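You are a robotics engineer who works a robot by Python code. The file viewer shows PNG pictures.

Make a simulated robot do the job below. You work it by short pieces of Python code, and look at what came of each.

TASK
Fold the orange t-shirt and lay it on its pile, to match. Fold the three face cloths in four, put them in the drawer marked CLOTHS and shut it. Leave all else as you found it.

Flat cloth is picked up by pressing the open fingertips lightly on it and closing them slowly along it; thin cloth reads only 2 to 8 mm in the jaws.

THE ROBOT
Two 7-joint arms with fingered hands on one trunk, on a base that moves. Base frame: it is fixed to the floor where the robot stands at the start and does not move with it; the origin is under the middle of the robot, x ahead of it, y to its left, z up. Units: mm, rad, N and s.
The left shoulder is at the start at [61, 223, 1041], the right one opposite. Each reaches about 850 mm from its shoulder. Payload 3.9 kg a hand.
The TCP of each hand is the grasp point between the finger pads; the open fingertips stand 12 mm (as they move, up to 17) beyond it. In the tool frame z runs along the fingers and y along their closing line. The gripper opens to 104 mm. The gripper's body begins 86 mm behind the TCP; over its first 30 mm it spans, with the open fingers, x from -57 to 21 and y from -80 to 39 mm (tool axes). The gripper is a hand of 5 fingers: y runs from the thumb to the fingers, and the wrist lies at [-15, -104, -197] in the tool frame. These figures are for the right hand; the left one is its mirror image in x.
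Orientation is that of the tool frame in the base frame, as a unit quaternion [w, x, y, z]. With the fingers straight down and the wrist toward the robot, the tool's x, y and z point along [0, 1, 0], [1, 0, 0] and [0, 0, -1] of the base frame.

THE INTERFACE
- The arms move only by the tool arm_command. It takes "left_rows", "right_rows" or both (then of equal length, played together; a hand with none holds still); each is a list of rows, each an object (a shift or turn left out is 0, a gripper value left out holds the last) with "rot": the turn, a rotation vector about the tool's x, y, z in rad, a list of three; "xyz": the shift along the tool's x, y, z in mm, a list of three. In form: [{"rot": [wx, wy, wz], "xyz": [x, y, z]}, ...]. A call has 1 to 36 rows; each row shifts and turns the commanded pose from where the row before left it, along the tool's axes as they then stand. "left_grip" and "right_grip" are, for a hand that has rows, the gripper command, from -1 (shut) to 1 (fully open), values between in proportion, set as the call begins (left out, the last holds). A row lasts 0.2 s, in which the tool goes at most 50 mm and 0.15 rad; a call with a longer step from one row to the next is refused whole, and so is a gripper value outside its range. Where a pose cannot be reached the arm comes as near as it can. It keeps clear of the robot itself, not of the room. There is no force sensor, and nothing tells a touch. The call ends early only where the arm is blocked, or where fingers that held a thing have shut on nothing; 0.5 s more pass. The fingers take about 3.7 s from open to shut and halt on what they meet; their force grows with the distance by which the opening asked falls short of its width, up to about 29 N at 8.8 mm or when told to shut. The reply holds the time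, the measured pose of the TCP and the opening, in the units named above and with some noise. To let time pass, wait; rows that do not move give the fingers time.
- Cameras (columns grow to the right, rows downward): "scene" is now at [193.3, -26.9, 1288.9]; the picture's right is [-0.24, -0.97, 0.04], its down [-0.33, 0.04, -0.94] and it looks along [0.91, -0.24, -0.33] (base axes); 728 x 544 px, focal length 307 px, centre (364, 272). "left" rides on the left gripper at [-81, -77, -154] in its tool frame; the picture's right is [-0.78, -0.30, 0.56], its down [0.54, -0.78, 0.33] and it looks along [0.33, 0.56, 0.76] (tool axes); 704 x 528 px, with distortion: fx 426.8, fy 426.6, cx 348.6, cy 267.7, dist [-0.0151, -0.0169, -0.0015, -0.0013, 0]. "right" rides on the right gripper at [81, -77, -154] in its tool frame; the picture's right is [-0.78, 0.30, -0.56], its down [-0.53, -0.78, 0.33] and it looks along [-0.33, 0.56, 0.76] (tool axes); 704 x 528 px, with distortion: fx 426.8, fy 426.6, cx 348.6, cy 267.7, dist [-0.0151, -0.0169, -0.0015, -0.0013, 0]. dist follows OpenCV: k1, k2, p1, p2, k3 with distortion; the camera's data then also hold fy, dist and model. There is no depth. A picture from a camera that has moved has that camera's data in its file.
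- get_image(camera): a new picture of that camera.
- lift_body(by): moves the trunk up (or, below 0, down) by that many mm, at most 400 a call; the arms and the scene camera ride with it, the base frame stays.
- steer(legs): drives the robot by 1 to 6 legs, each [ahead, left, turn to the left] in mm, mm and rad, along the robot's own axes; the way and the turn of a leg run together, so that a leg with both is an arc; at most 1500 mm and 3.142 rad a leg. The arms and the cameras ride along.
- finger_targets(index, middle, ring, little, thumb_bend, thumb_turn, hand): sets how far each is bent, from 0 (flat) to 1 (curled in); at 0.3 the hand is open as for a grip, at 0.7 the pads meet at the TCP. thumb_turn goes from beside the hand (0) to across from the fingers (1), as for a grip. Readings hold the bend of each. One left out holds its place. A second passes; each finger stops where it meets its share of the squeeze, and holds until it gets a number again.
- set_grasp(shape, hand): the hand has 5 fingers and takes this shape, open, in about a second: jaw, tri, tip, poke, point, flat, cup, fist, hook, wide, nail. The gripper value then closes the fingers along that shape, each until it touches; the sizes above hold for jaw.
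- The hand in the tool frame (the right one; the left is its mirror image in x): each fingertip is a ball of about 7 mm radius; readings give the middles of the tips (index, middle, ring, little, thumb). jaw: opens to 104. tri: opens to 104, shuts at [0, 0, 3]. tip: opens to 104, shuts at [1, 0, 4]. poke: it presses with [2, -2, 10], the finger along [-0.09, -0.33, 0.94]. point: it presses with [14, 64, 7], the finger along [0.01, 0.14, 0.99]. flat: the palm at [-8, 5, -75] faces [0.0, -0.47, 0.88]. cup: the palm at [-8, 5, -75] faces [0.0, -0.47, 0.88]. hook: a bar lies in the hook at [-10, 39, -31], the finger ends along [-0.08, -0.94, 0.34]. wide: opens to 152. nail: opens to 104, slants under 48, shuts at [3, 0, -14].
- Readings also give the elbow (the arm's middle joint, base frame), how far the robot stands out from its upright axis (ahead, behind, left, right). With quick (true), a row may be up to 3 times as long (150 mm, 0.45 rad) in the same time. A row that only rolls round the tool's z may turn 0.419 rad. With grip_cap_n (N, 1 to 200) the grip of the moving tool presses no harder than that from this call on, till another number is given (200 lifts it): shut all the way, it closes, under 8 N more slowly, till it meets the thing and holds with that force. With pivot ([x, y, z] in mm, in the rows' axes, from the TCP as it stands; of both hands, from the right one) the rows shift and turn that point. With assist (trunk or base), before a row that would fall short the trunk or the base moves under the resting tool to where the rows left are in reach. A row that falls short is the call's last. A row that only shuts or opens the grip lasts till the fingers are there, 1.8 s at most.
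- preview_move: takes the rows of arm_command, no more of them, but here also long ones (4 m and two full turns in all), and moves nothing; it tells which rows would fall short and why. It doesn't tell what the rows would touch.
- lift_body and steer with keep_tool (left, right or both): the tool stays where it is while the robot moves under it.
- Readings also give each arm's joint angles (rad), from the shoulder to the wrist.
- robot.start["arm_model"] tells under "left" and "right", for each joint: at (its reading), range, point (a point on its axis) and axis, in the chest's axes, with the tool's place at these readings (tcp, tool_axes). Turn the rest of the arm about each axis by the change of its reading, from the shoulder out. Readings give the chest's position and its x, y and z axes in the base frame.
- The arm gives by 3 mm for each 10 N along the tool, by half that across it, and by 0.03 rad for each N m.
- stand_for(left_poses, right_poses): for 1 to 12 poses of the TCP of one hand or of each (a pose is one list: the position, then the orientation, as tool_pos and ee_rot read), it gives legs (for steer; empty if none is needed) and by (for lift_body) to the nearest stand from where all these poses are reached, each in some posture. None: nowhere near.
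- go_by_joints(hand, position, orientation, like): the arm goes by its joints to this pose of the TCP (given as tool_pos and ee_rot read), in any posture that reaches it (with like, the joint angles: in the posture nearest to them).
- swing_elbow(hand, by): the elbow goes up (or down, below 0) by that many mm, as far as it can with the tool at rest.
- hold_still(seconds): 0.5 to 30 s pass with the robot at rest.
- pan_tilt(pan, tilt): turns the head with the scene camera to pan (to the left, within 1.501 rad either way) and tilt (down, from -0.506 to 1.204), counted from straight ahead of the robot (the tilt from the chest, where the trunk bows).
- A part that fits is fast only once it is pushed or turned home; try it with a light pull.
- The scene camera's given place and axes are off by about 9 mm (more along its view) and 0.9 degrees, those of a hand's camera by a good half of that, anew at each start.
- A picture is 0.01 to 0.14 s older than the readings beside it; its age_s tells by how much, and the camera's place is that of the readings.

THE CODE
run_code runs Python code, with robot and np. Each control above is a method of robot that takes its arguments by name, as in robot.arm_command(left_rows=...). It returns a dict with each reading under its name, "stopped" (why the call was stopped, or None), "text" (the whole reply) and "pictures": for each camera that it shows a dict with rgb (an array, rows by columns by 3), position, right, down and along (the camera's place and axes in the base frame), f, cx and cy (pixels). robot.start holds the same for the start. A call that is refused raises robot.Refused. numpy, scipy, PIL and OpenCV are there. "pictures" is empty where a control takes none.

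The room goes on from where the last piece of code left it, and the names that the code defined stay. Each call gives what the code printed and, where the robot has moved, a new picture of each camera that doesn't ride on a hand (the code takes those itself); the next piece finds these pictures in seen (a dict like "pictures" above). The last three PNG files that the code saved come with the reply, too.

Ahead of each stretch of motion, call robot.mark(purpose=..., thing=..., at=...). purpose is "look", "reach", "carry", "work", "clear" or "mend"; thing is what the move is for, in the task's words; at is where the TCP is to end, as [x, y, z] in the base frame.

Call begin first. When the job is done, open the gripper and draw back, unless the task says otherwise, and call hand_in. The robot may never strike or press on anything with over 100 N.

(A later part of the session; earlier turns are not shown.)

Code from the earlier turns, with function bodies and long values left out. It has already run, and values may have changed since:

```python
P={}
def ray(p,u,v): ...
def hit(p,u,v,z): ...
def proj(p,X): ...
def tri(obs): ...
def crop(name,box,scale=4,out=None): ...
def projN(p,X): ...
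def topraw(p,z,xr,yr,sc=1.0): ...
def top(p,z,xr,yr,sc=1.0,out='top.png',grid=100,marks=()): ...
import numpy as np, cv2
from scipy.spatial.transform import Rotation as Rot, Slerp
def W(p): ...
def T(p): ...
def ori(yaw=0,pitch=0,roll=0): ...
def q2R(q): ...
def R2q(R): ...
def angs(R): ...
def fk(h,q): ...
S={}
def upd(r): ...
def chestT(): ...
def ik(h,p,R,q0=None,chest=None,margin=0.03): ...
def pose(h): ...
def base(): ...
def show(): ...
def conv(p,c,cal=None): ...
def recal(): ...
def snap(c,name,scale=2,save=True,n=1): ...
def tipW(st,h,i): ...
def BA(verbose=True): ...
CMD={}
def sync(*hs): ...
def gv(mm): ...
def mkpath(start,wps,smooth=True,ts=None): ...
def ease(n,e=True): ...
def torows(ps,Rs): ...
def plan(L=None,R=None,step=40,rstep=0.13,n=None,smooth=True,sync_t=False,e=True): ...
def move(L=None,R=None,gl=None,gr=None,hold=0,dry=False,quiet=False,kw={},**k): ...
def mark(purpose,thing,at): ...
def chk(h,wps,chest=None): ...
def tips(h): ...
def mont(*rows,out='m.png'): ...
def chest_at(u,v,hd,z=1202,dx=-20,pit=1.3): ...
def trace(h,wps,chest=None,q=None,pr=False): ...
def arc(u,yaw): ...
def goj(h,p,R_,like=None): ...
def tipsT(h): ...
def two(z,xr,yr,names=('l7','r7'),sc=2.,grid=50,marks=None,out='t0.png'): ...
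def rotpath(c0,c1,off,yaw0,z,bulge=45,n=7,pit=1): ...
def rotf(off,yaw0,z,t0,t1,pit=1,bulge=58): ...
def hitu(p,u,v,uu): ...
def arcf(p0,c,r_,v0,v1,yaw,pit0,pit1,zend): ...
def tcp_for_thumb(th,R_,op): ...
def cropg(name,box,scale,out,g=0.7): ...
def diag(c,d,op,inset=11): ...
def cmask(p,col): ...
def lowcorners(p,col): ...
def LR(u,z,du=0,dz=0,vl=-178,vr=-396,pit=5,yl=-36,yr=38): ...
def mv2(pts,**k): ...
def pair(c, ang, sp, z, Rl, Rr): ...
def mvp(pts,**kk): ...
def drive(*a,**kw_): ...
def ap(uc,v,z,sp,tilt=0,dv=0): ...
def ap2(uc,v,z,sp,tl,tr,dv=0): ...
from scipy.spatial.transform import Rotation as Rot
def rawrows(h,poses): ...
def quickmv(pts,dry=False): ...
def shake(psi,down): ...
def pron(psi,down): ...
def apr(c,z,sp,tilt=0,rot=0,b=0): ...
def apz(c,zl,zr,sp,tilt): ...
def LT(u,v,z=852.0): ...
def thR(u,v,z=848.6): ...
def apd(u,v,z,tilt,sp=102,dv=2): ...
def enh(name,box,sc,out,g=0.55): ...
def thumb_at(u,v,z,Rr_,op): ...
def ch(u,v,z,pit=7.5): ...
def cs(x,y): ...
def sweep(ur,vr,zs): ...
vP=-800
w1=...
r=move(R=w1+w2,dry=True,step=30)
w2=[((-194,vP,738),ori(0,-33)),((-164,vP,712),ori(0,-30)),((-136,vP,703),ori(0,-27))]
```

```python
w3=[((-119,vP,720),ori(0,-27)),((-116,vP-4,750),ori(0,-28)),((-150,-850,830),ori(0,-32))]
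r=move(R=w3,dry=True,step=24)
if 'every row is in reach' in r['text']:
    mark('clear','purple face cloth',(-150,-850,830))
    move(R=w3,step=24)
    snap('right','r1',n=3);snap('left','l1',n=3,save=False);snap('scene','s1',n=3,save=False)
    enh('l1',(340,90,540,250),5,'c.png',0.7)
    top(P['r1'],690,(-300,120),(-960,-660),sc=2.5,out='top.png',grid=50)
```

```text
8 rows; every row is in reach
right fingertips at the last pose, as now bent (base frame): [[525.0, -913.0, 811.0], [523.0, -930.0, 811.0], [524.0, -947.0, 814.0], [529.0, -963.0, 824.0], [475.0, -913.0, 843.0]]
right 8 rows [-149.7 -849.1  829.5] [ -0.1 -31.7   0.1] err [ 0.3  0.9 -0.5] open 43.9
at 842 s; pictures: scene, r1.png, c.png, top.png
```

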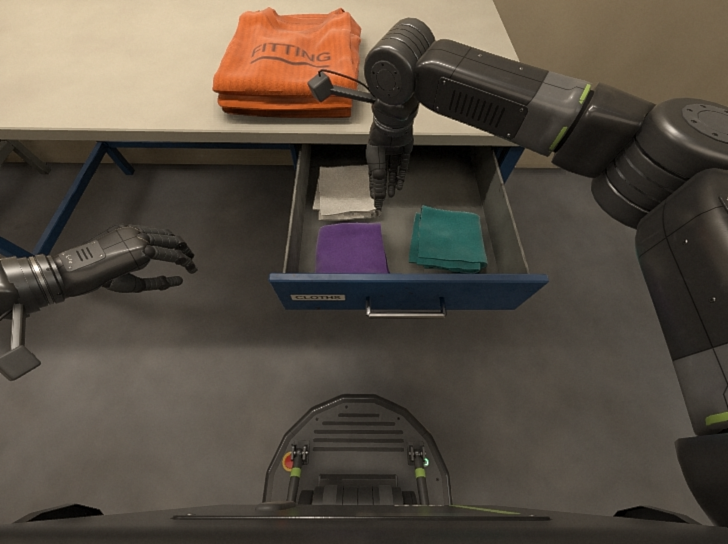

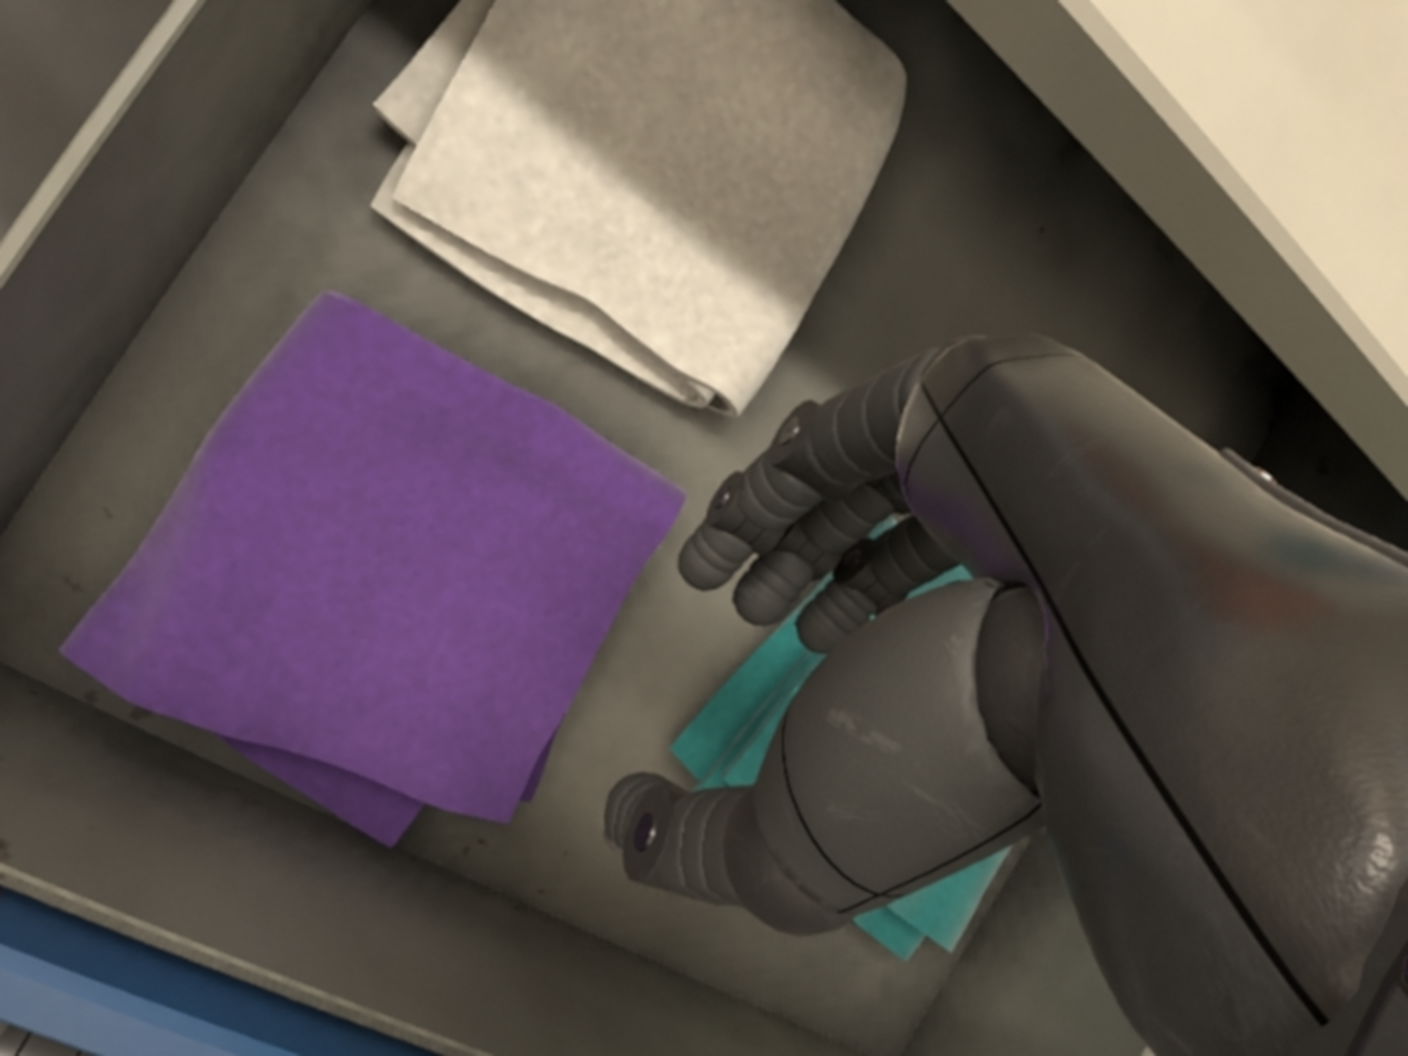

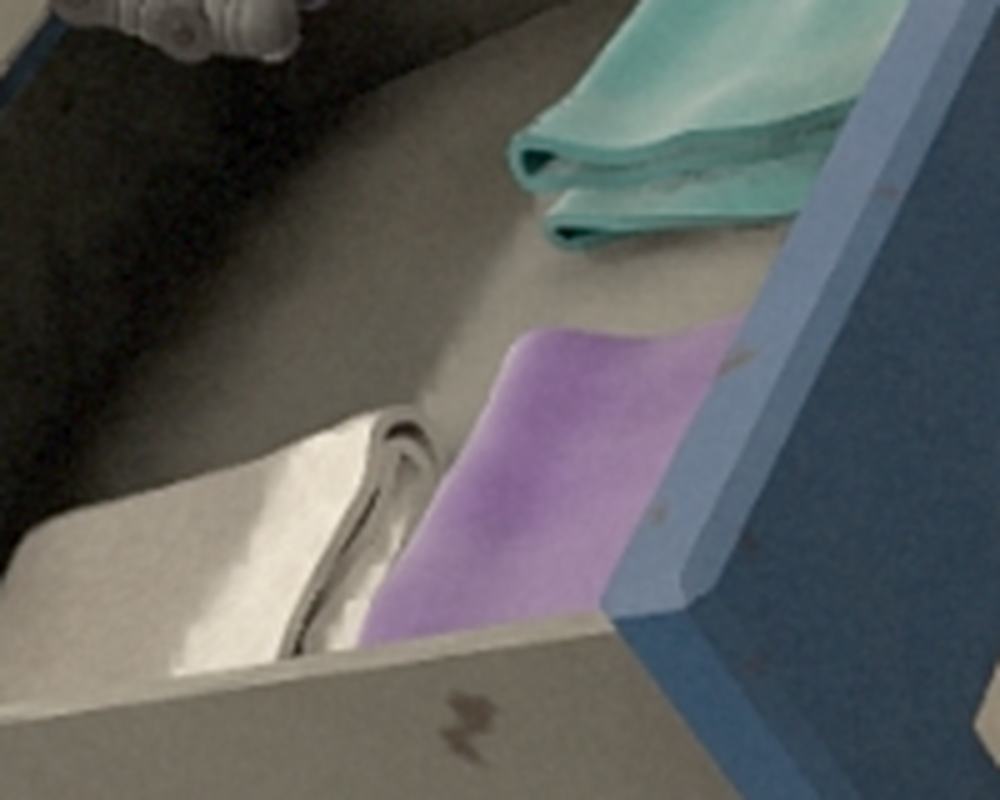

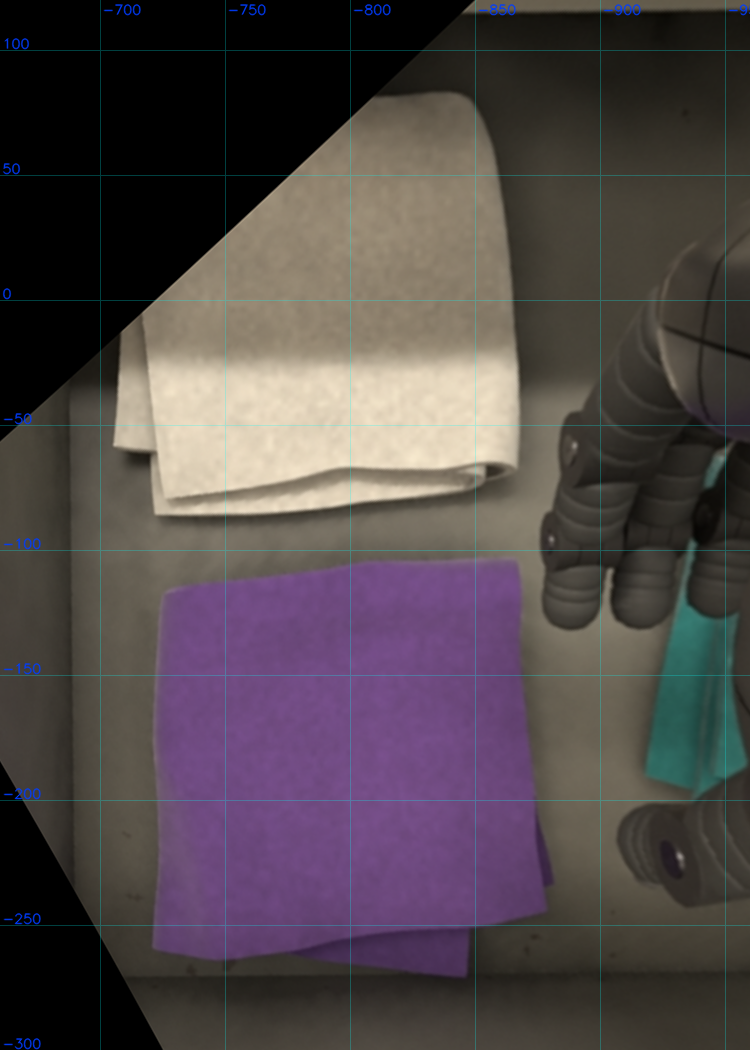

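```python
def cl(x,y): return (340+(x+.5)/5-.5,90+(y+.5)/5-.5)
enh('s1',(300,200,400,285),10,'c.png',0.7)
print('far right',tri([(P['r1'],684/2,495/2),(P['l1'],*cl(530,330))]))
print('teal upper tube',tri([(P['s1'],*cs(812,376)),(P['l1'],*cl(520,135))]))
for x,y in[(362,640),(420,515),(470,440),(510,350),(530,330),(600,332),(660,337),(738,320)]:
    print((x,y),[hit(P['l1'],*cl(x,y),z).round().tolist() for z in(690,700,710,720)])
```

```text
far right (array([-109.5, -866.2,  703.5]), [5.408546809820785, 5.40854680982086])
teal upper tube (array([ -63.8, -962.2,  709.9]), [1.917532152989189, 1.917532152989394])
(362, 640) [[-97.0, -781.0, 690.0], [-112.0, -769.0, 700.0], [-127.0, -758.0, 710.0], [-142.0, -746.0, 720.0]]
(420, 515) [[-91.0, -825.0, 690.0], [-106.0, -811.0, 700.0], [-122.0, -798.0, 710.0], [-137.0, -785.0, 720.0]]
(470, 440) [[-94.0, -851.0, 690.0], [-109.0, -837.0, 700.0], [-124.0, -822.0, 710.0], [-138.0, -808.0, 720.0]]
(510, 350) [[-88.0, -887.0, 690.0], [-103.0, -871.0, 700.0], [-119.0, -855.0, 710.0], [-134.0, -839.0, 720.0]]
(530, 330) [[-92.0, -893.0, 690.0], [-107.0, -877.0, 700.0], [-122.0, -861.0, 710.0], [-137.0, -845.0, 720.0]]
(600, 332) [[-119.0, -883.0, 690.0], [-133.0, -867.0, 700.0], [-147.0, -852.0, 710.0], [-161.0, -836.0, 720.0]]
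(660, 337) [[-142.0, -874.0, 690.0], [-155.0, -858.0, 700.0], [-168.0, -843.0, 710.0], [-181.0, -828.0, 720.0]]
(738, 320) [[-165.0, -872.0, 690.0], [-177.0, -857.0, 700.0], [-189.0, -841.0, 710.0], [-201.0, -826.0, 720.0]]
at 842 s; pictures: c.png
```

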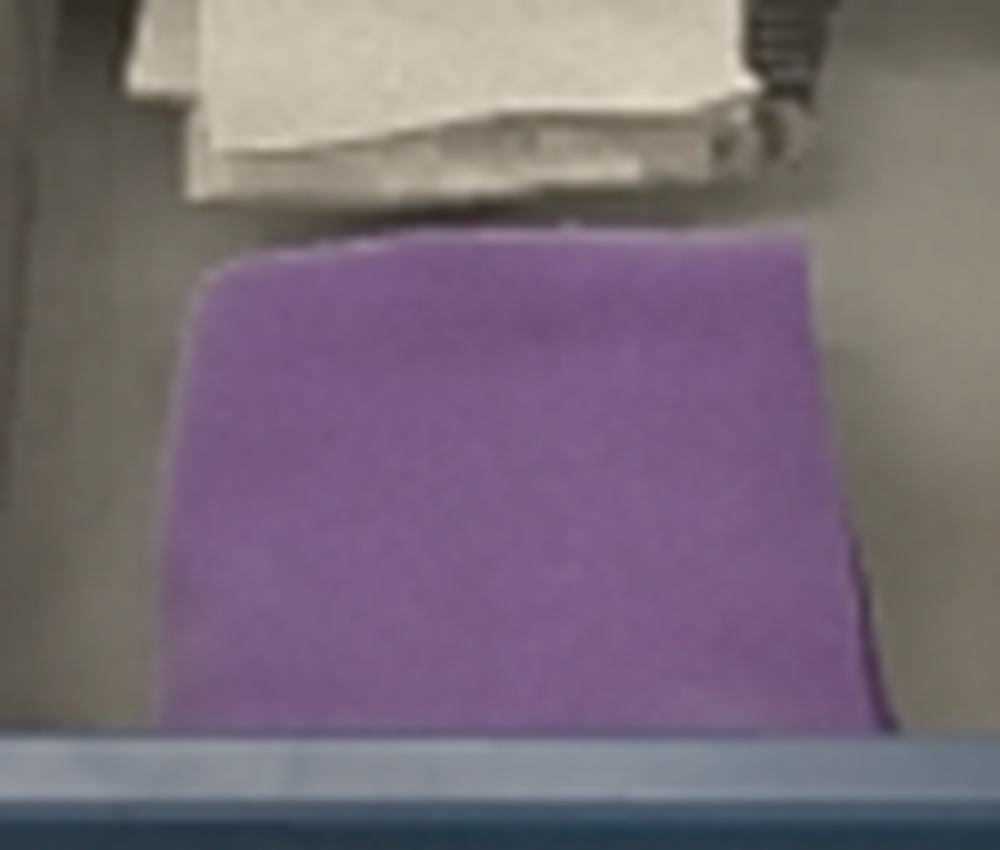

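```python
vD=-1030
w4=[((-290,-950,862),ori(0,0)),((-372,-1020,800),ori(0,32)),((-368,vD,722),ori(0,50)),((-340,vD,700),ori(0,55))]
w5=[((-4,vD,700),ori(0,55))]
r=move(R=w4+w5,dry=True)
chk('right',w4+w5)
tp_=tips('right'); print((np.array([0,0,0])+tp_@ori(0,55).T).round(1))
print('front',hit(P['s1'],270,281,788).round(),hit(P['s1'],548,282,788).round())
```

```text
26 rows; right hand would fall short: row 7, 8, 9, 10, 11, 12, 13, 14, 15 (row 7: joint 4 at its end (1 is at the shoulder); short by 13.0 mm and 0.052 rad; another posture of the arm reaches the last pose; with assist the robot looks for a place from which the rows are in reach)
right fingertips at the last pose, as now bent (base frame): [[646.0, -1109.0, 722.0], [644.0, -1126.0, 722.0], [639.0, -1143.0, 725.0], [628.0, -1156.0, 732.0], [611.0, -1111.0, 674.0]]
right [-290 -950  862] [ 0. -0.  0.] e 0.0 0.000 [1.54, 0.82, -1.5, 2.46, 0.82, -1.65, 1.59]
right [ -372 -1020   800] [ 0. 32.  0.] e 47.8 0.089 [1.26, 0.84, -2.54, 2.48, -0.83, -1.92, 2.08]
right [ -368 -1030   722] [ 0. 50.  0.] e 0.0 0.000 [1.0, 0.84, -2.45, 2.23, -1.16, -1.98, 2.11]
right [ -340 -1030   700] [ 0. 55.  0.] e 0.0 0.000 [0.98, 0.78, -2.4, 2.06, -1.15, -1.97, 2.19]
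right [   -4 -1030   700] [ 0. 55.  0.] e 0.0 0.000 [1.27, 0.52, -2.11, 1.23, -0.73, -1.16, 2.52]
[[ 20.    6.   21.8]
 [ 19.9 -10.7  20.5]
 [ 17.4 -27.8  24.5]
 [  7.9 -43.   31.8]
 [-14.6   0.2 -26.3]]
front [-302. -666.  788.] [ -298. -1147.   788.]
at 842 s; pictures: scene
```

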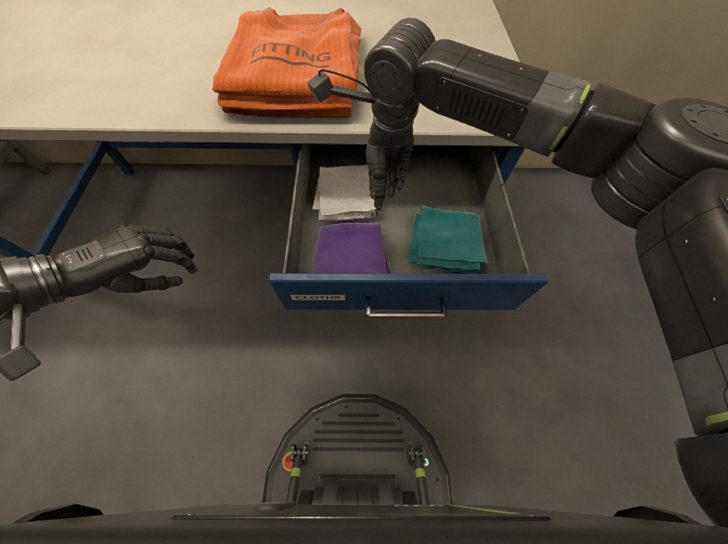

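```python
vD=-770
Rs_=ori(-32,50);Re_=ori(-18,52)
wl=[((-365,-600,790),ori(-46,32)),((-375,-720,725),ori(-38,46)),((-335,vD,705),Rs_)]
we=[((-2,vD,705),Re_)]
r=move(L=wl+we,dry=True)
chk('left',wl+we)
tl_=tips('left')
for R_ in(Rs_,Re_): print((tl_@R_.T).round(1))
wr=[((-165,-900,880),ori(0,-24)),((-190,-1000,930),ori(0,-10)),((-200,-1070,950),ori(0,0))]
r=move(L=wl,R=wr,dry=True)
```

```text
21 rows; left hand would fall short: row 4, 5, 6, 7, 8, 9, 10, 11, 12, 13, 14, 15, 16, 17, 18, 19, 20, 21 (row 4: joint 3, 5 at its end (1 is at the shoulder); short by 19.0 mm and 0.035 rad; another posture of the arm reaches the last pose; with assist the robot looks for a place from which the rows are in reach)
left fingertips at the last pose, as now bent (base frame): [[667.0, -867.0, 715.0], [675.0, -851.0, 715.0], [680.0, -835.0, 718.0], [677.0, -818.0, 726.0], [652.0, -853.0, 691.0]]
left [-365 -600  790] [-46.  32.   0.] e 8.3 0.020 [1.94, 1.85, -2.54, 2.41, 2.83, -0.08, -1.92]
left [-375 -720  725] [-38.  46.   0.] e 0.0 0.000 [1.05, 1.0, -2.29, 2.25, 1.76, 1.12, -1.05]
left [-335 -770  705] [-32.  50.   0.] e 0.0 0.000 [0.95, 0.76, -2.15, 2.09, 1.89, 1.27, -1.11]
left [  -2 -770  705] [-18.  52.   0.] e 0.0 0.000 [1.18, 0.37, -1.85, 1.17, 2.2, 0.84, -0.74]
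[[  6.6 -11.6   9.2]
 [ 16.4   2.5   8.8]
 [ 23.6  18.8  12.4]
 [ 24.3  34.3  20.7]
 [ -6.7   3.9 -14.5]]
[[  8.9  -9.5   9.6]
 [ 15.1   6.5   9.3]
 [ 17.9  24.   12.8]
 [ 14.6  39.4  20.7]
 [ -6.9   2.  -14.8]]
9 rows; left hand would fall short: row 3, 4, 5, 6, 7, 8, 9 (row 3: joint 3, 5 at its end (1 is at the shoulder); short by 11.0 mm and 0.017 rad; another posture of the arm reaches the last pose; with assist the robot looks for a place from which the rows are in reach)
left fingertips at the last pose, as now bent (base frame): [[335.0, -828.0, 713.0], [345.0, -815.0, 713.0], [354.0, -800.0, 717.0], [356.0, -784.0, 725.0], [322.0, -810.0, 690.0]]
right fingertips at the last pose, as now bent (base frame): [[455.0, -1126.0, 946.0], [453.0, -1143.0, 946.0], [452.0, -1160.0, 950.0], [451.0, -1175.0, 962.0], [396.0, -1125.0, 947.0]]
at 842 s; pictures: scene
```

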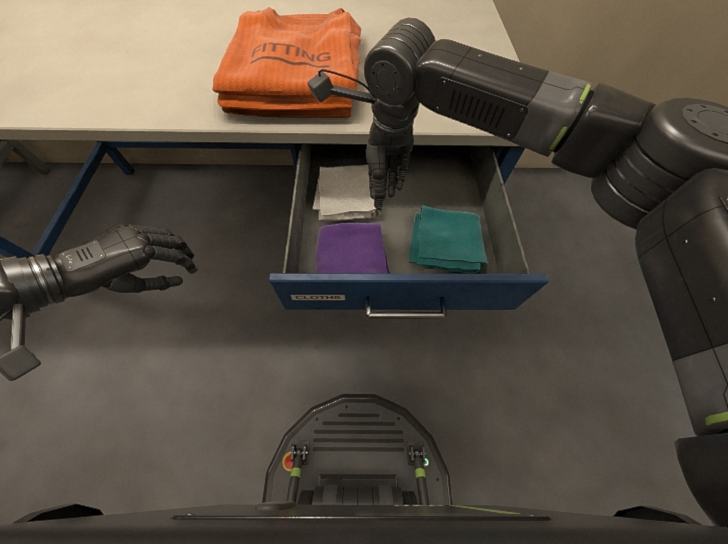

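```python
import io,contextlib
def prev(**k):
    with contextlib.redirect_stdout(io.StringIO()): r=move(dry=True,**k)
    return r['text'].split('\n')[0][:170]
cands={
'a':[((-325,-550,770),ori(-48,38)),((-370,-630,715),ori(-42,48)),((-360,-730,705),ori(-35,50)),((-335,vD,705),Rs_)],
'b':[((-330,-580,780),ori(-55,38)),((-365,-660,725),ori(-55,48)),((-360,-735,705),ori(-48,50)),((-338,vD,705),ori(-42,50))],
'c':[((-335,-560,770),ori(-38,30)),((-375,-640,715),ori(-28,40)),((-360,-735,705),ori(-25,48)),((-335,vD,705),ori(-25,50))],
'd':[((-340,-600,780),ori(-62,35)),((-365,-680,725),ori(-65,45)),((-360,-745,705),ori(-55,50)),((-340,vD,705),ori(-45,50))],
'e':[((-320,-550,740),ori(-48,30)),((-370,-630,690),ori(-45,42)),((-360,-730,690),ori(-38,50)),((-335,vD,700),Rs_)],
}
for k,w in cands.items():
    print(k,prev(L=w+we)); chk('left',w)
```

```text
a left hand would fall short: row 3, 4, 5, 6, 7, 8, 9, 10, 11, 12, 13, 14, 15, 16, 17, 18, 19, 20, 21, 22, 23 (row 3: joint 3, 5 at its end (1 is at the shoulder); short by
left [-325 -550  770] [-48.  38.   0.] e 28.4 0.065 [2.06, 1.9, -2.54, 2.18, 2.83, -0.38, -1.89]
left [-370 -630  715] [-42.  48.  -0.] e 103.0 0.218 [1.92, 2.06, -2.54, 2.38, 2.83, -0.29, -2.02]
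left [-360 -730  705] [-35.  50.   0.] e 0.0 0.000 [0.93, 0.92, -2.19, 2.12, 1.72, 1.2, -1.01]
left [-335 -770  705] [-32.  50.   0.] e 0.0 0.000 [0.91, 0.77, -2.11, 2.09, 1.88, 1.24, -1.12]
b left hand would fall short: row 3, 4, 5, 6, 7, 8, 9, 10, 11, 12, 13, 14, 15, 16, 17, 18, 19, 20, 21, 22, 23 (row 3: joint 3, 5 at its end (1 is at the shoulder); short by
left [-330 -580  780] [-55.  38.   0.] e 27.5 0.068 [2.06, 1.81, -2.54, 2.21, 2.83, -0.39, -1.89]
left [-365 -660  725] [-55.  48.  -0.] e 97.2 0.229 [1.93, 1.87, -2.54, 2.38, 2.83, -0.32, -2.01]
left [-360 -735  705] [-48.  50.   0.] e 140.0 0.361 [1.93, 1.68, -2.54, 2.48, 2.83, -0.02, -1.88]
left [-338 -770  705] [-42.  50.   0.] e 0.0 0.000 [1.06, 0.81, -2.23, 2.07, 1.78, 1.11, -0.97]
c left hand would fall short: row 3, 4, 5, 6, 7, 8, 9, 10, 11, 12, 13, 14, 15, 16, 17, 18, 19, 20, 21, 22 (row 3: joint 3, 5 at its end (1 is at the shoulder); short by 13.
left [-335 -560  770] [-38.  30.  -0.] e 0.0 0.000 [1.02, 1.67, -1.77, 2.3, 1.55, 0.3, -0.52]
left [-375 -640  715] [-28.  40.  -0.] e 0.0 0.000 [0.67, 1.28, -1.88, 2.28, 1.76, 0.97, -1.02]
left [-360 -735  705] [-25.  48.  -0.] e 0.0 0.000 [0.58, 0.9, -1.81, 2.16, 1.8, 1.19, -1.23]
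left [-335 -770  705] [-25.  50.   0.] e 0.0 0.000 [0.6, 0.78, -1.77, 2.09, 1.85, 1.18, -1.27]
d left hand would fall short: row 4, 5, 6, 7, 8, 9, 10, 11, 12, 13, 14, 15, 16, 17, 18, 19, 20, 21, 22, 23, 24, 25, 26 (row 4: joint 3, 5 at its end (1 is at the shoulder);
left [-340 -600  780] [-62.  35.  -0.] e 0.0 0.000 [-0.52, 1.35, 0.03, 2.14, 2.71, -0.46, -1.84]
left [-365 -680  725] [-65.  45.   0.] e 0.0 0.000 [-0.25, 0.98, -0.35, 2.04, 2.51, -0.53, -1.95]
left [-360 -745  705] [-55.  50.  -0.] e 0.0 0.000 [-0.27, 0.7, -0.43, 2.04, 2.43, -0.36, -2.08]
left [-340 -770  705] [-45.  50.   0.] e 0.0 0.000 [-0.28, 0.56, -0.48, 2.06, 2.37, -0.16, -2.13]
e left hand would fall short: row 3, 4, 5, 6, 7, 8, 9, 10, 11, 12, 13, 14, 15, 16, 17, 18, 19, 20, 21, 22, 23, 24 (row 3: joint 3, 5 at its end (1 is at the shoulder); shor
left [-320 -550  740] [-48.  30.   0.] e 25.6 0.066 [1.99, 1.73, -2.54, 2.16, 2.83, -0.24, -1.85]
left [-370 -630  690] [-45.  42.  -0.] e 98.6 0.231 [1.88, 1.89, -2.54, 2.36, 2.83, -0.18, -1.99]
left [-360 -730  690] [-38.  50.   0.] e 0.0 0.000 [0.97, 0.89, -2.24, 2.06, 1.68, 1.19, -0.93]
left [-335 -770  700] [-32.  50.   0.] e 0.0 0.000 [0.93, 0.75, -2.14, 2.07, 1.88, 1.27, -1.1]
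at 842 s; pictures: scene
```

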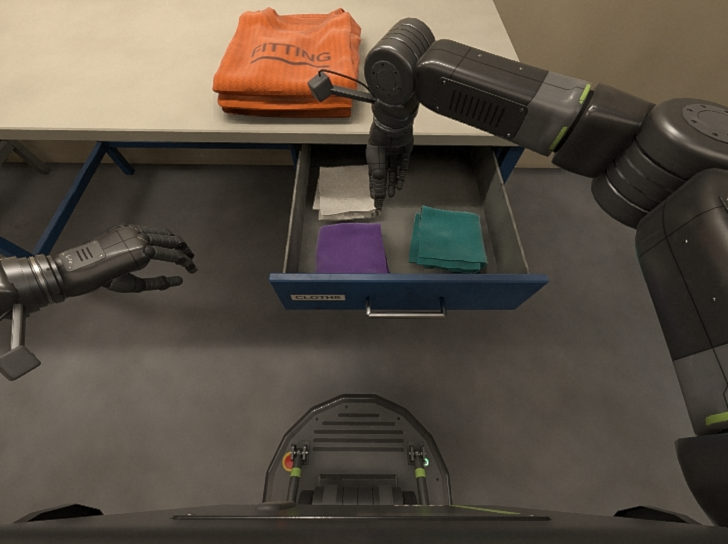

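```python
qa=np.array(S['left_joint angles']);c_,C_=chestT()
def jpath(pt,Rt,like):
    qb,e,er=ik('left',pt,Rt,np.array(like)); print('q',qb.round(2),e,er)
    for s_ in np.linspace(0,1,9):
        a,B,pts=fk('left',qa+(qb-qa)*s_); p_=c_+C_@a; R_=C_@B; tp=p_+tl_@R_.T
        print(p_.round(),angs(R_),'tips max u',tp[:,0].max().round(),'min v',tp[:,1].min().round(),'elb',(c_+C_@pts[3]).round(),'wr',(c_+C_@pts[5]).round())
    return qb
qb=jpath((-372,-760,705),ori(-25,50),[0.7,0.9,-1.7,2.2,1.9,1.1,-1.3])
q=qb
for u_ in np.linspace(-372,10,6):
    q,e,er=ik('left',(u_,-765,705),ori(-22,51),q); a,B,pts=fk('left',q); print(round(u_),q.round(2),round(e,1),(c_+C_@pts[3]).round())
```

```text
q [ 0.5  0.8 -1.8  2.1  1.8  1.2 -1.3] 0.00010539033259562452 4.324166262111915e-07
[-311. -538.  830.] [-47.9  25.2   0.1] tips max u -273.0 min v -553.0 elb [-662. -270. 1097.] wr [-420. -396.  964.]
[-300. -553.  788.] [-47.2  23.6   3. ] tips max u -262.0 min v -568.0 elb [-629. -268. 1078.] wr [-415. -421.  928.]
[-294. -574.  752.] [-46.6  23.6   5.8] tips max u -258.0 min v -588.0 elb [-599. -270. 1054.] wr [-418. -450.  891.]
[-294. -600.  723.] [-46.   25.2   8.2] tips max u -259.0 min v -615.0 elb [-575. -277. 1026.] wr [-427. -481.  857.]
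[-299. -631.  701.] [-45.1  28.2  10. ] tips max u -267.0 min v -645.0 elb [-556. -288.  994.] wr [-444. -513.  825.]
[-310. -665.  688.] [-43.3  32.6  10.7] tips max u -280.0 min v -679.0 elb [-542. -303.  960.] wr [-466. -548.  798.]
[-327. -699.  685.] [-40.   38.    9.8] tips max u -299.0 min v -713.0 elb [-536. -322.  925.] wr [-495. -583.  776.]
[-348. -732.  691.] [-34.4  44.1   6.7] tips max u -324.0 min v -744.0 elb [-536. -345.  890.] wr [-527. -618.  760.]
[-372. -760.  705.] [-25.  50.   0.] tips max u -351.0 min v -771.0 elb [-542. -371.  857.] wr [-563. -654.  752.]
-372 [ 0.5  0.8 -1.8  2.1  1.8  1.3 -1.3] 0.0 [-545. -383.  845.]
-296 [ 0.6  0.8 -1.7  2.   1.9  1.2 -1.2] 0.0 [-512. -387.  856.]
-219 [ 0.7  0.7 -1.6  1.9  2.   1.  -1.2] 0.0 [-480. -397.  866.]
-143 [ 0.8  0.7 -1.6  1.7  2.1  0.9 -1.1] 0.0 [-448. -415.  874.]
-66 [ 0.9  0.6 -1.6  1.4  2.1  0.7 -1. ] 0.0 [-417. -444.  881.]
10 [ 1.   0.4 -1.6  1.1  1.9  0.6 -0.7] 0.0 [-384. -488.  891.]
at 842 s; pictures: none, as the robot has not moved
```

```python
cands={
'a':[((-290,-800,850),ori(0,-25)),((-378,-780,812),ori(0,-12)),((-385,-765,735),ori(5,20)),((-345,-762,700),ori(10,42))],
'b':[((-290,-800,850),ori(10,-20)),((-378,-780,812),ori(20,0)),((-380,-765,735),ori(25,28)),((-345,-762,700),ori(25,45))],
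'c':[((-290,-930,850),ori(25,-15)),((-385,-990,812),ori(45,10)),((-385,-1030,735),ori(45,35)),((-345,-1035,700),ori(38,48))],
}
for k,w in cands.items():
    print(k,prev(R=w+[((-5,w[-1][0][1],700),ori(15,52))])); chk('right',w)
qb=jpath((-375,-600,735),ori(-33,36),[0.7,1.4,-1.6,2.3,2.0,0.7,-1.2])
```

```text
a right hand would fall short: row 19, 20 (row 19: joint 2, 6 at its end (1 is at the shoulder); short by 9.0 mm and 0.07 rad; another posture of the arm reaches the last p
right [-290 -800  850] [  0. -25.   0.] e 0.0 0.000 [1.63, 0.29, -1.52, 1.9, 1.31, -1.62, 1.59]
right [-378 -780  812] [  0. -12.   0.] e 0.0 0.000 [1.56, 0.14, -1.67, 2.22, 1.0, -1.77, 2.05]
right [-385 -765  735] [ 5. 20.  0.] e 0.0 0.000 [1.55, -0.26, -2.28, 2.18, 0.48, -1.98, 2.55]
right [-345 -762  700] [10. 42. -0.] e 0.0 0.000 [1.02, 0.07, -2.22, 1.94, -0.58, -1.98, 1.94]
b every row is in reach
right [-290 -800  850] [ 10. -20.   0.] e 0.0 0.000 [1.63, 0.31, -1.53, 1.97, 1.22, -1.58, 1.47]
right [-378 -780  812] [20. -0.  0.] e 0.0 0.000 [1.52, 0.19, -1.74, 2.37, 0.67, -1.72, 1.8]
right [-380 -765  735] [25. 28. -0.] e 0.0 0.000 [1.36, 0.05, -2.32, 2.28, -0.21, -1.85, 2.05]
right [-345 -762  700] [25. 45.  0.] e 0.0 0.000 [1.27, -0.0, -2.52, 2.0, -0.54, -1.9, 2.19]
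c right hand would fall short: row 9, 10, 11, 12, 13, 14, 15, 16, 17, 18, 19 (row 9: joint 4 at its end (1 is at the shoulder); short by 6.0 mm and 0.017 rad; another postu
right [-290 -930  850] [ 25. -15.   0.] e 0.0 0.000 [1.6, 0.79, -1.5, 2.24, 1.18, -1.4, 1.03]
right [-385 -990  812] [45. 10.  0.] e 35.4 0.078 [2.11, 1.4, -2.54, 2.48, 0.7, -0.41, 0.67]
right [ -385 -1030   735] [45. 35.  0.] e 0.0 0.000 [1.5, 1.5, -2.54, 2.27, 1.37, 0.57, -0.56]
right [ -345 -1035   700] [38. 48. -0.] e 0.0 0.000 [1.21, 1.21, -2.43, 2.0, 1.41, 1.09, -0.53]
q [ 0.6  1.5 -1.7  2.3  1.7  0.7 -0.8] 0.000389753869398593 1.7241422433926023e-06
[-311. -538.  830.] [-47.9  25.2   0.1] tips max u -273.0 min v -553.0 elb [-662. -270. 1097.] wr [-420. -396.  964.]
[-314. -536.  801.] [-45.4  22.5   1.3] tips max u -276.0 min v -551.0 elb [-652. -269. 1094.] wr [-427. -406.  943.]
[-318. -536.  776.] [-43.3  21.    2.6] tips max u -282.0 min v -551.0 elb [-643. -268. 1089.] wr [-437. -416.  923.]
[-324. -539.  757.] [-41.5  20.8   3.9] tips max u -288.0 min v -553.0 elb [-635. -268. 1083.] wr [-449. -427.  904.]
[-331. -545.  742.] [-39.9  21.9   4.8] tips max u -296.0 min v -560.0 elb [-628. -268. 1076.] wr [-463. -437.  887.]
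[-339. -555.  733.] [-38.5  24.1   5.1] tips max u -306.0 min v -569.0 elb [-622. -268. 1068.] wr [-478. -447.  871.]
[-349. -568.  728.] [-37.1  27.3   4.5] tips max u -317.0 min v -581.0 elb [-617. -269. 1060.] wr [-496. -458.  856.]
[-361. -583.  729.] [-35.4  31.3   2.9] tips max u -331.0 min v -596.0 elb [-613. -269. 1050.] wr [-515. -468.  844.]
[-375. -600.  735.] [-33.  36.   0.] tips max u -346.0 min v -613.0 elb [-611. -271. 1040.] wr [-535. -478.  833.]
at 842 s; pictures: scene
```

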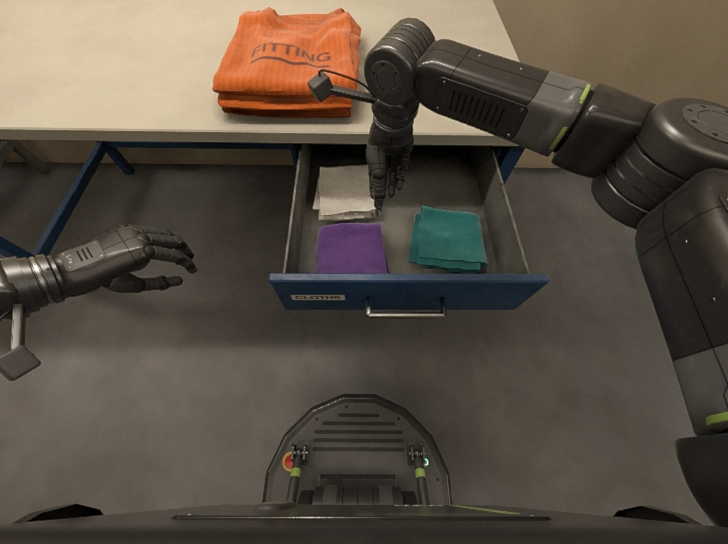

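```python
vD=-748
Rs_=ori(25,45);Re_=ori(15,52)
tr_=tips('right')
o0=(tr_@Rs_.T)[:,0].max()+7; o1=(tr_@Re_.T)[:,0].max()+7; print(o0,o1)
w4=[((-290,-800,852),ori(10,-20)),((-380,-772,814),ori(20,0)),((-384,-752,738),ori(25,28)),((-301-o0-10,vD,702),Rs_)]
w5=[((22-o1,vD,702),Re_)]
t_=prev(R=w4+w5);print(t_)
if 'every row is in reach' in t_:
    mark('reach','drawer marked CLOTHS',w4[-1][0])
    move(R=w4)
    print(tipsT('right'))
    snap('scene','s1');snap('right','r1',save=False);snap('left','l1',save=False);mont(('l1','r1'))
```

```text
38.16673605268184 32.24736935148586
every row is in reach
right 16 rows [-349.  -747.6  701.6] [25.  45.2 -0.2] err [ 0.2  0.4 -0.4] open 43.9
[[-330.3 -732.2  719.6]
 [-323.5 -747.5  718.4]
 [-317.9 -763.8  722.9]
 [-319.  -781.   731.7]
 [-366.2 -755.4  678.2]]
at 845 s; pictures: scene, s1.png, m.png
```

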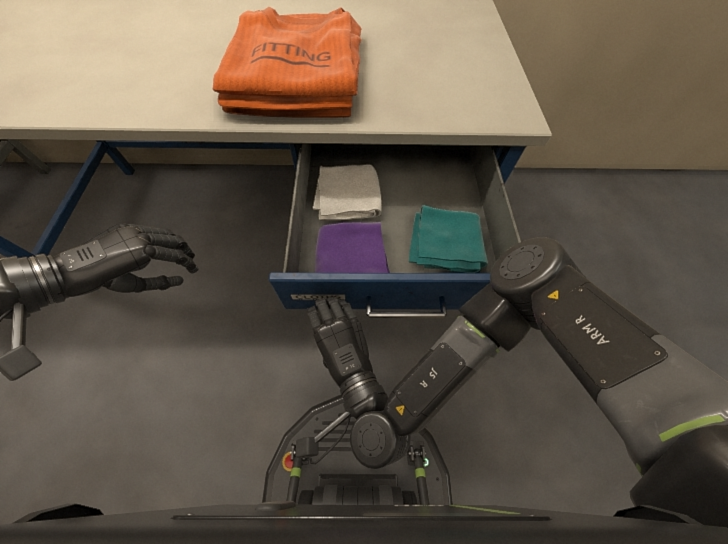

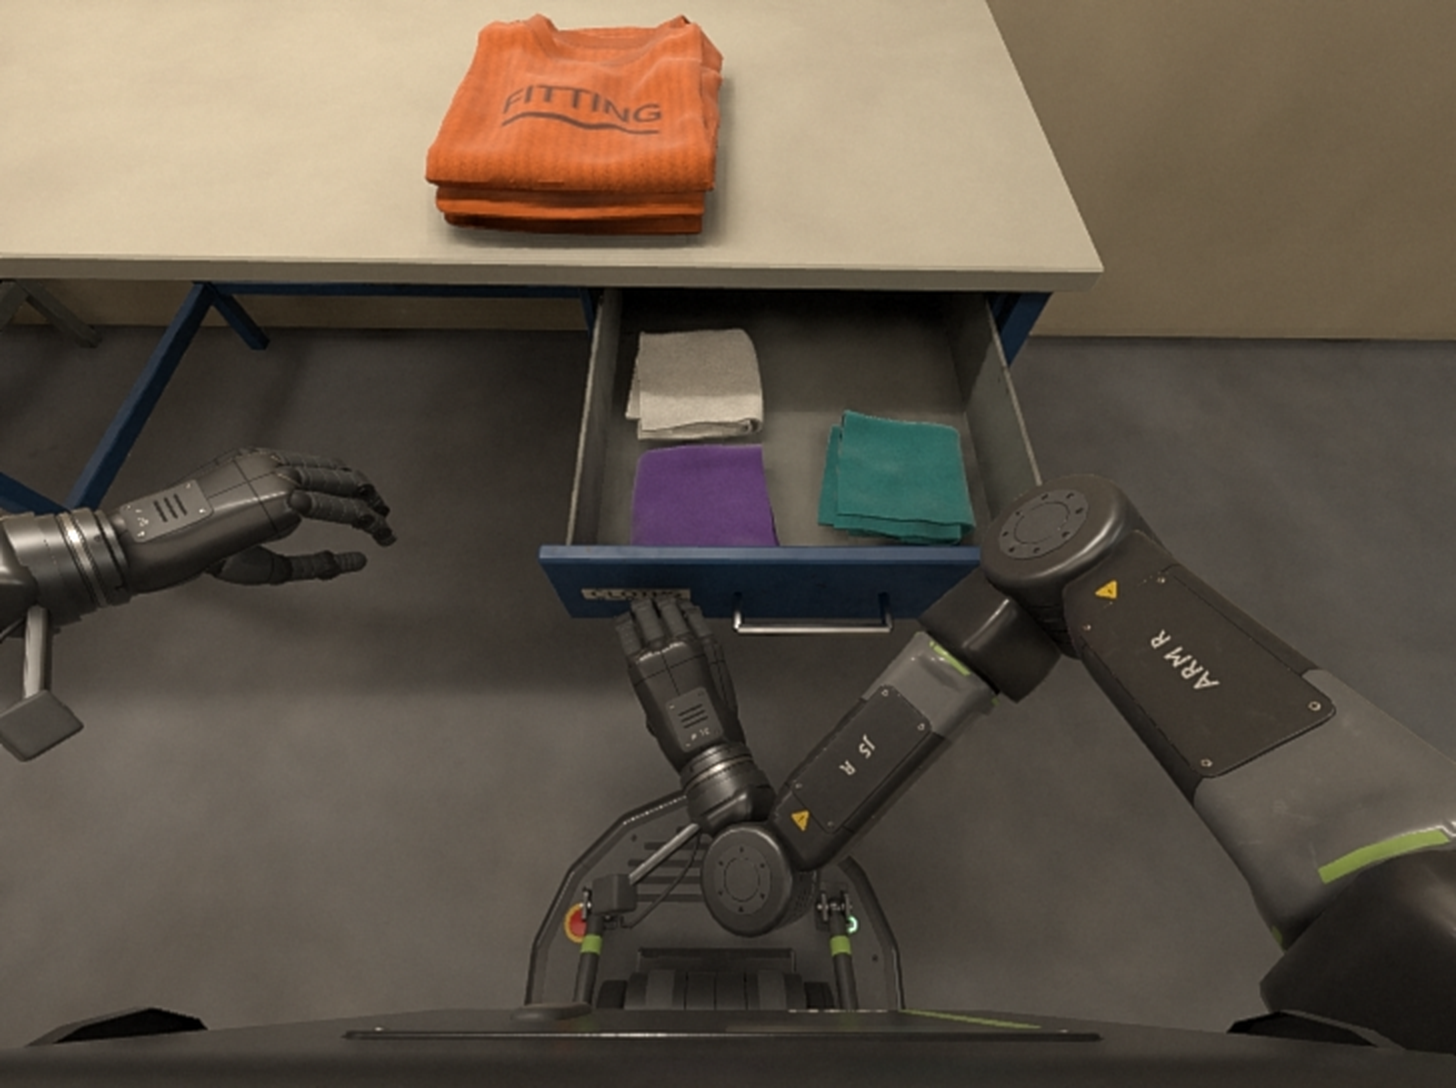

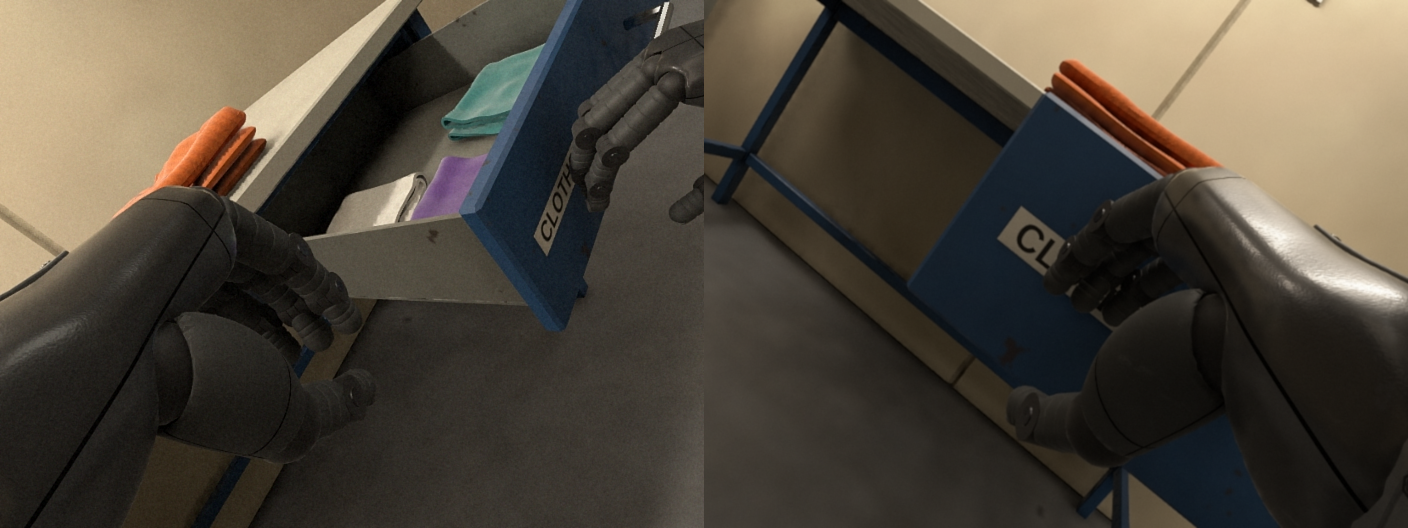

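```python
print(T(S['right_elbow']))
mark('work','drawer marked CLOTHS',(35-o1,vD,702))
move(R=[((-301-o0+6,vD,702),Rs_)],n=3,quiet=True) if False else None
def pushf(ss):
    p0,R0_=CMD['right'];p1=np.array([22-o1,vD,702.])
    sl=Slerp([0,1],Rot.from_matrix([R0_,Re_]))
    ss=np.asarray(ss); s2=np.interp(ss,[0,.16,.85,1],[0,.055,.94,1])
    return np.array([p0+(p1-p0)*s_ for s_ in s2]),sl(np.clip(s2,0,1)).as_matrix()
t_=prev(R=pushf,n=20,e=False,step=30);print(t_)
if 'every row is in reach' in t_:
    move(R=pushf,n=20,e=False,step=30)
    print(tipsT('right'),T(S['right_elbow']))
    snap('scene','s1',n=2);snap('right','r1',n=2);snap('left','l1',n=2)
```

```text
[ -356.3 -1058.1   898. ]
every row is in reach
right 20 rows [ -11.8 -747.1  701.9] [15.4 52.1 -0.5] err [-1.5  0.9 -0.1] open 43.9
[[   7.  -735.7  722.6]
 [  11.2 -751.9  721.4]
 [  13.1 -767.8  726. ]
 [   9.2 -786.2  734.9]
 [ -27.1 -751.1  676.4]] [ -347.  -1035.8   913. ]
at 850 s; pictures: scene, s1.png, r1.png, l1.png
```

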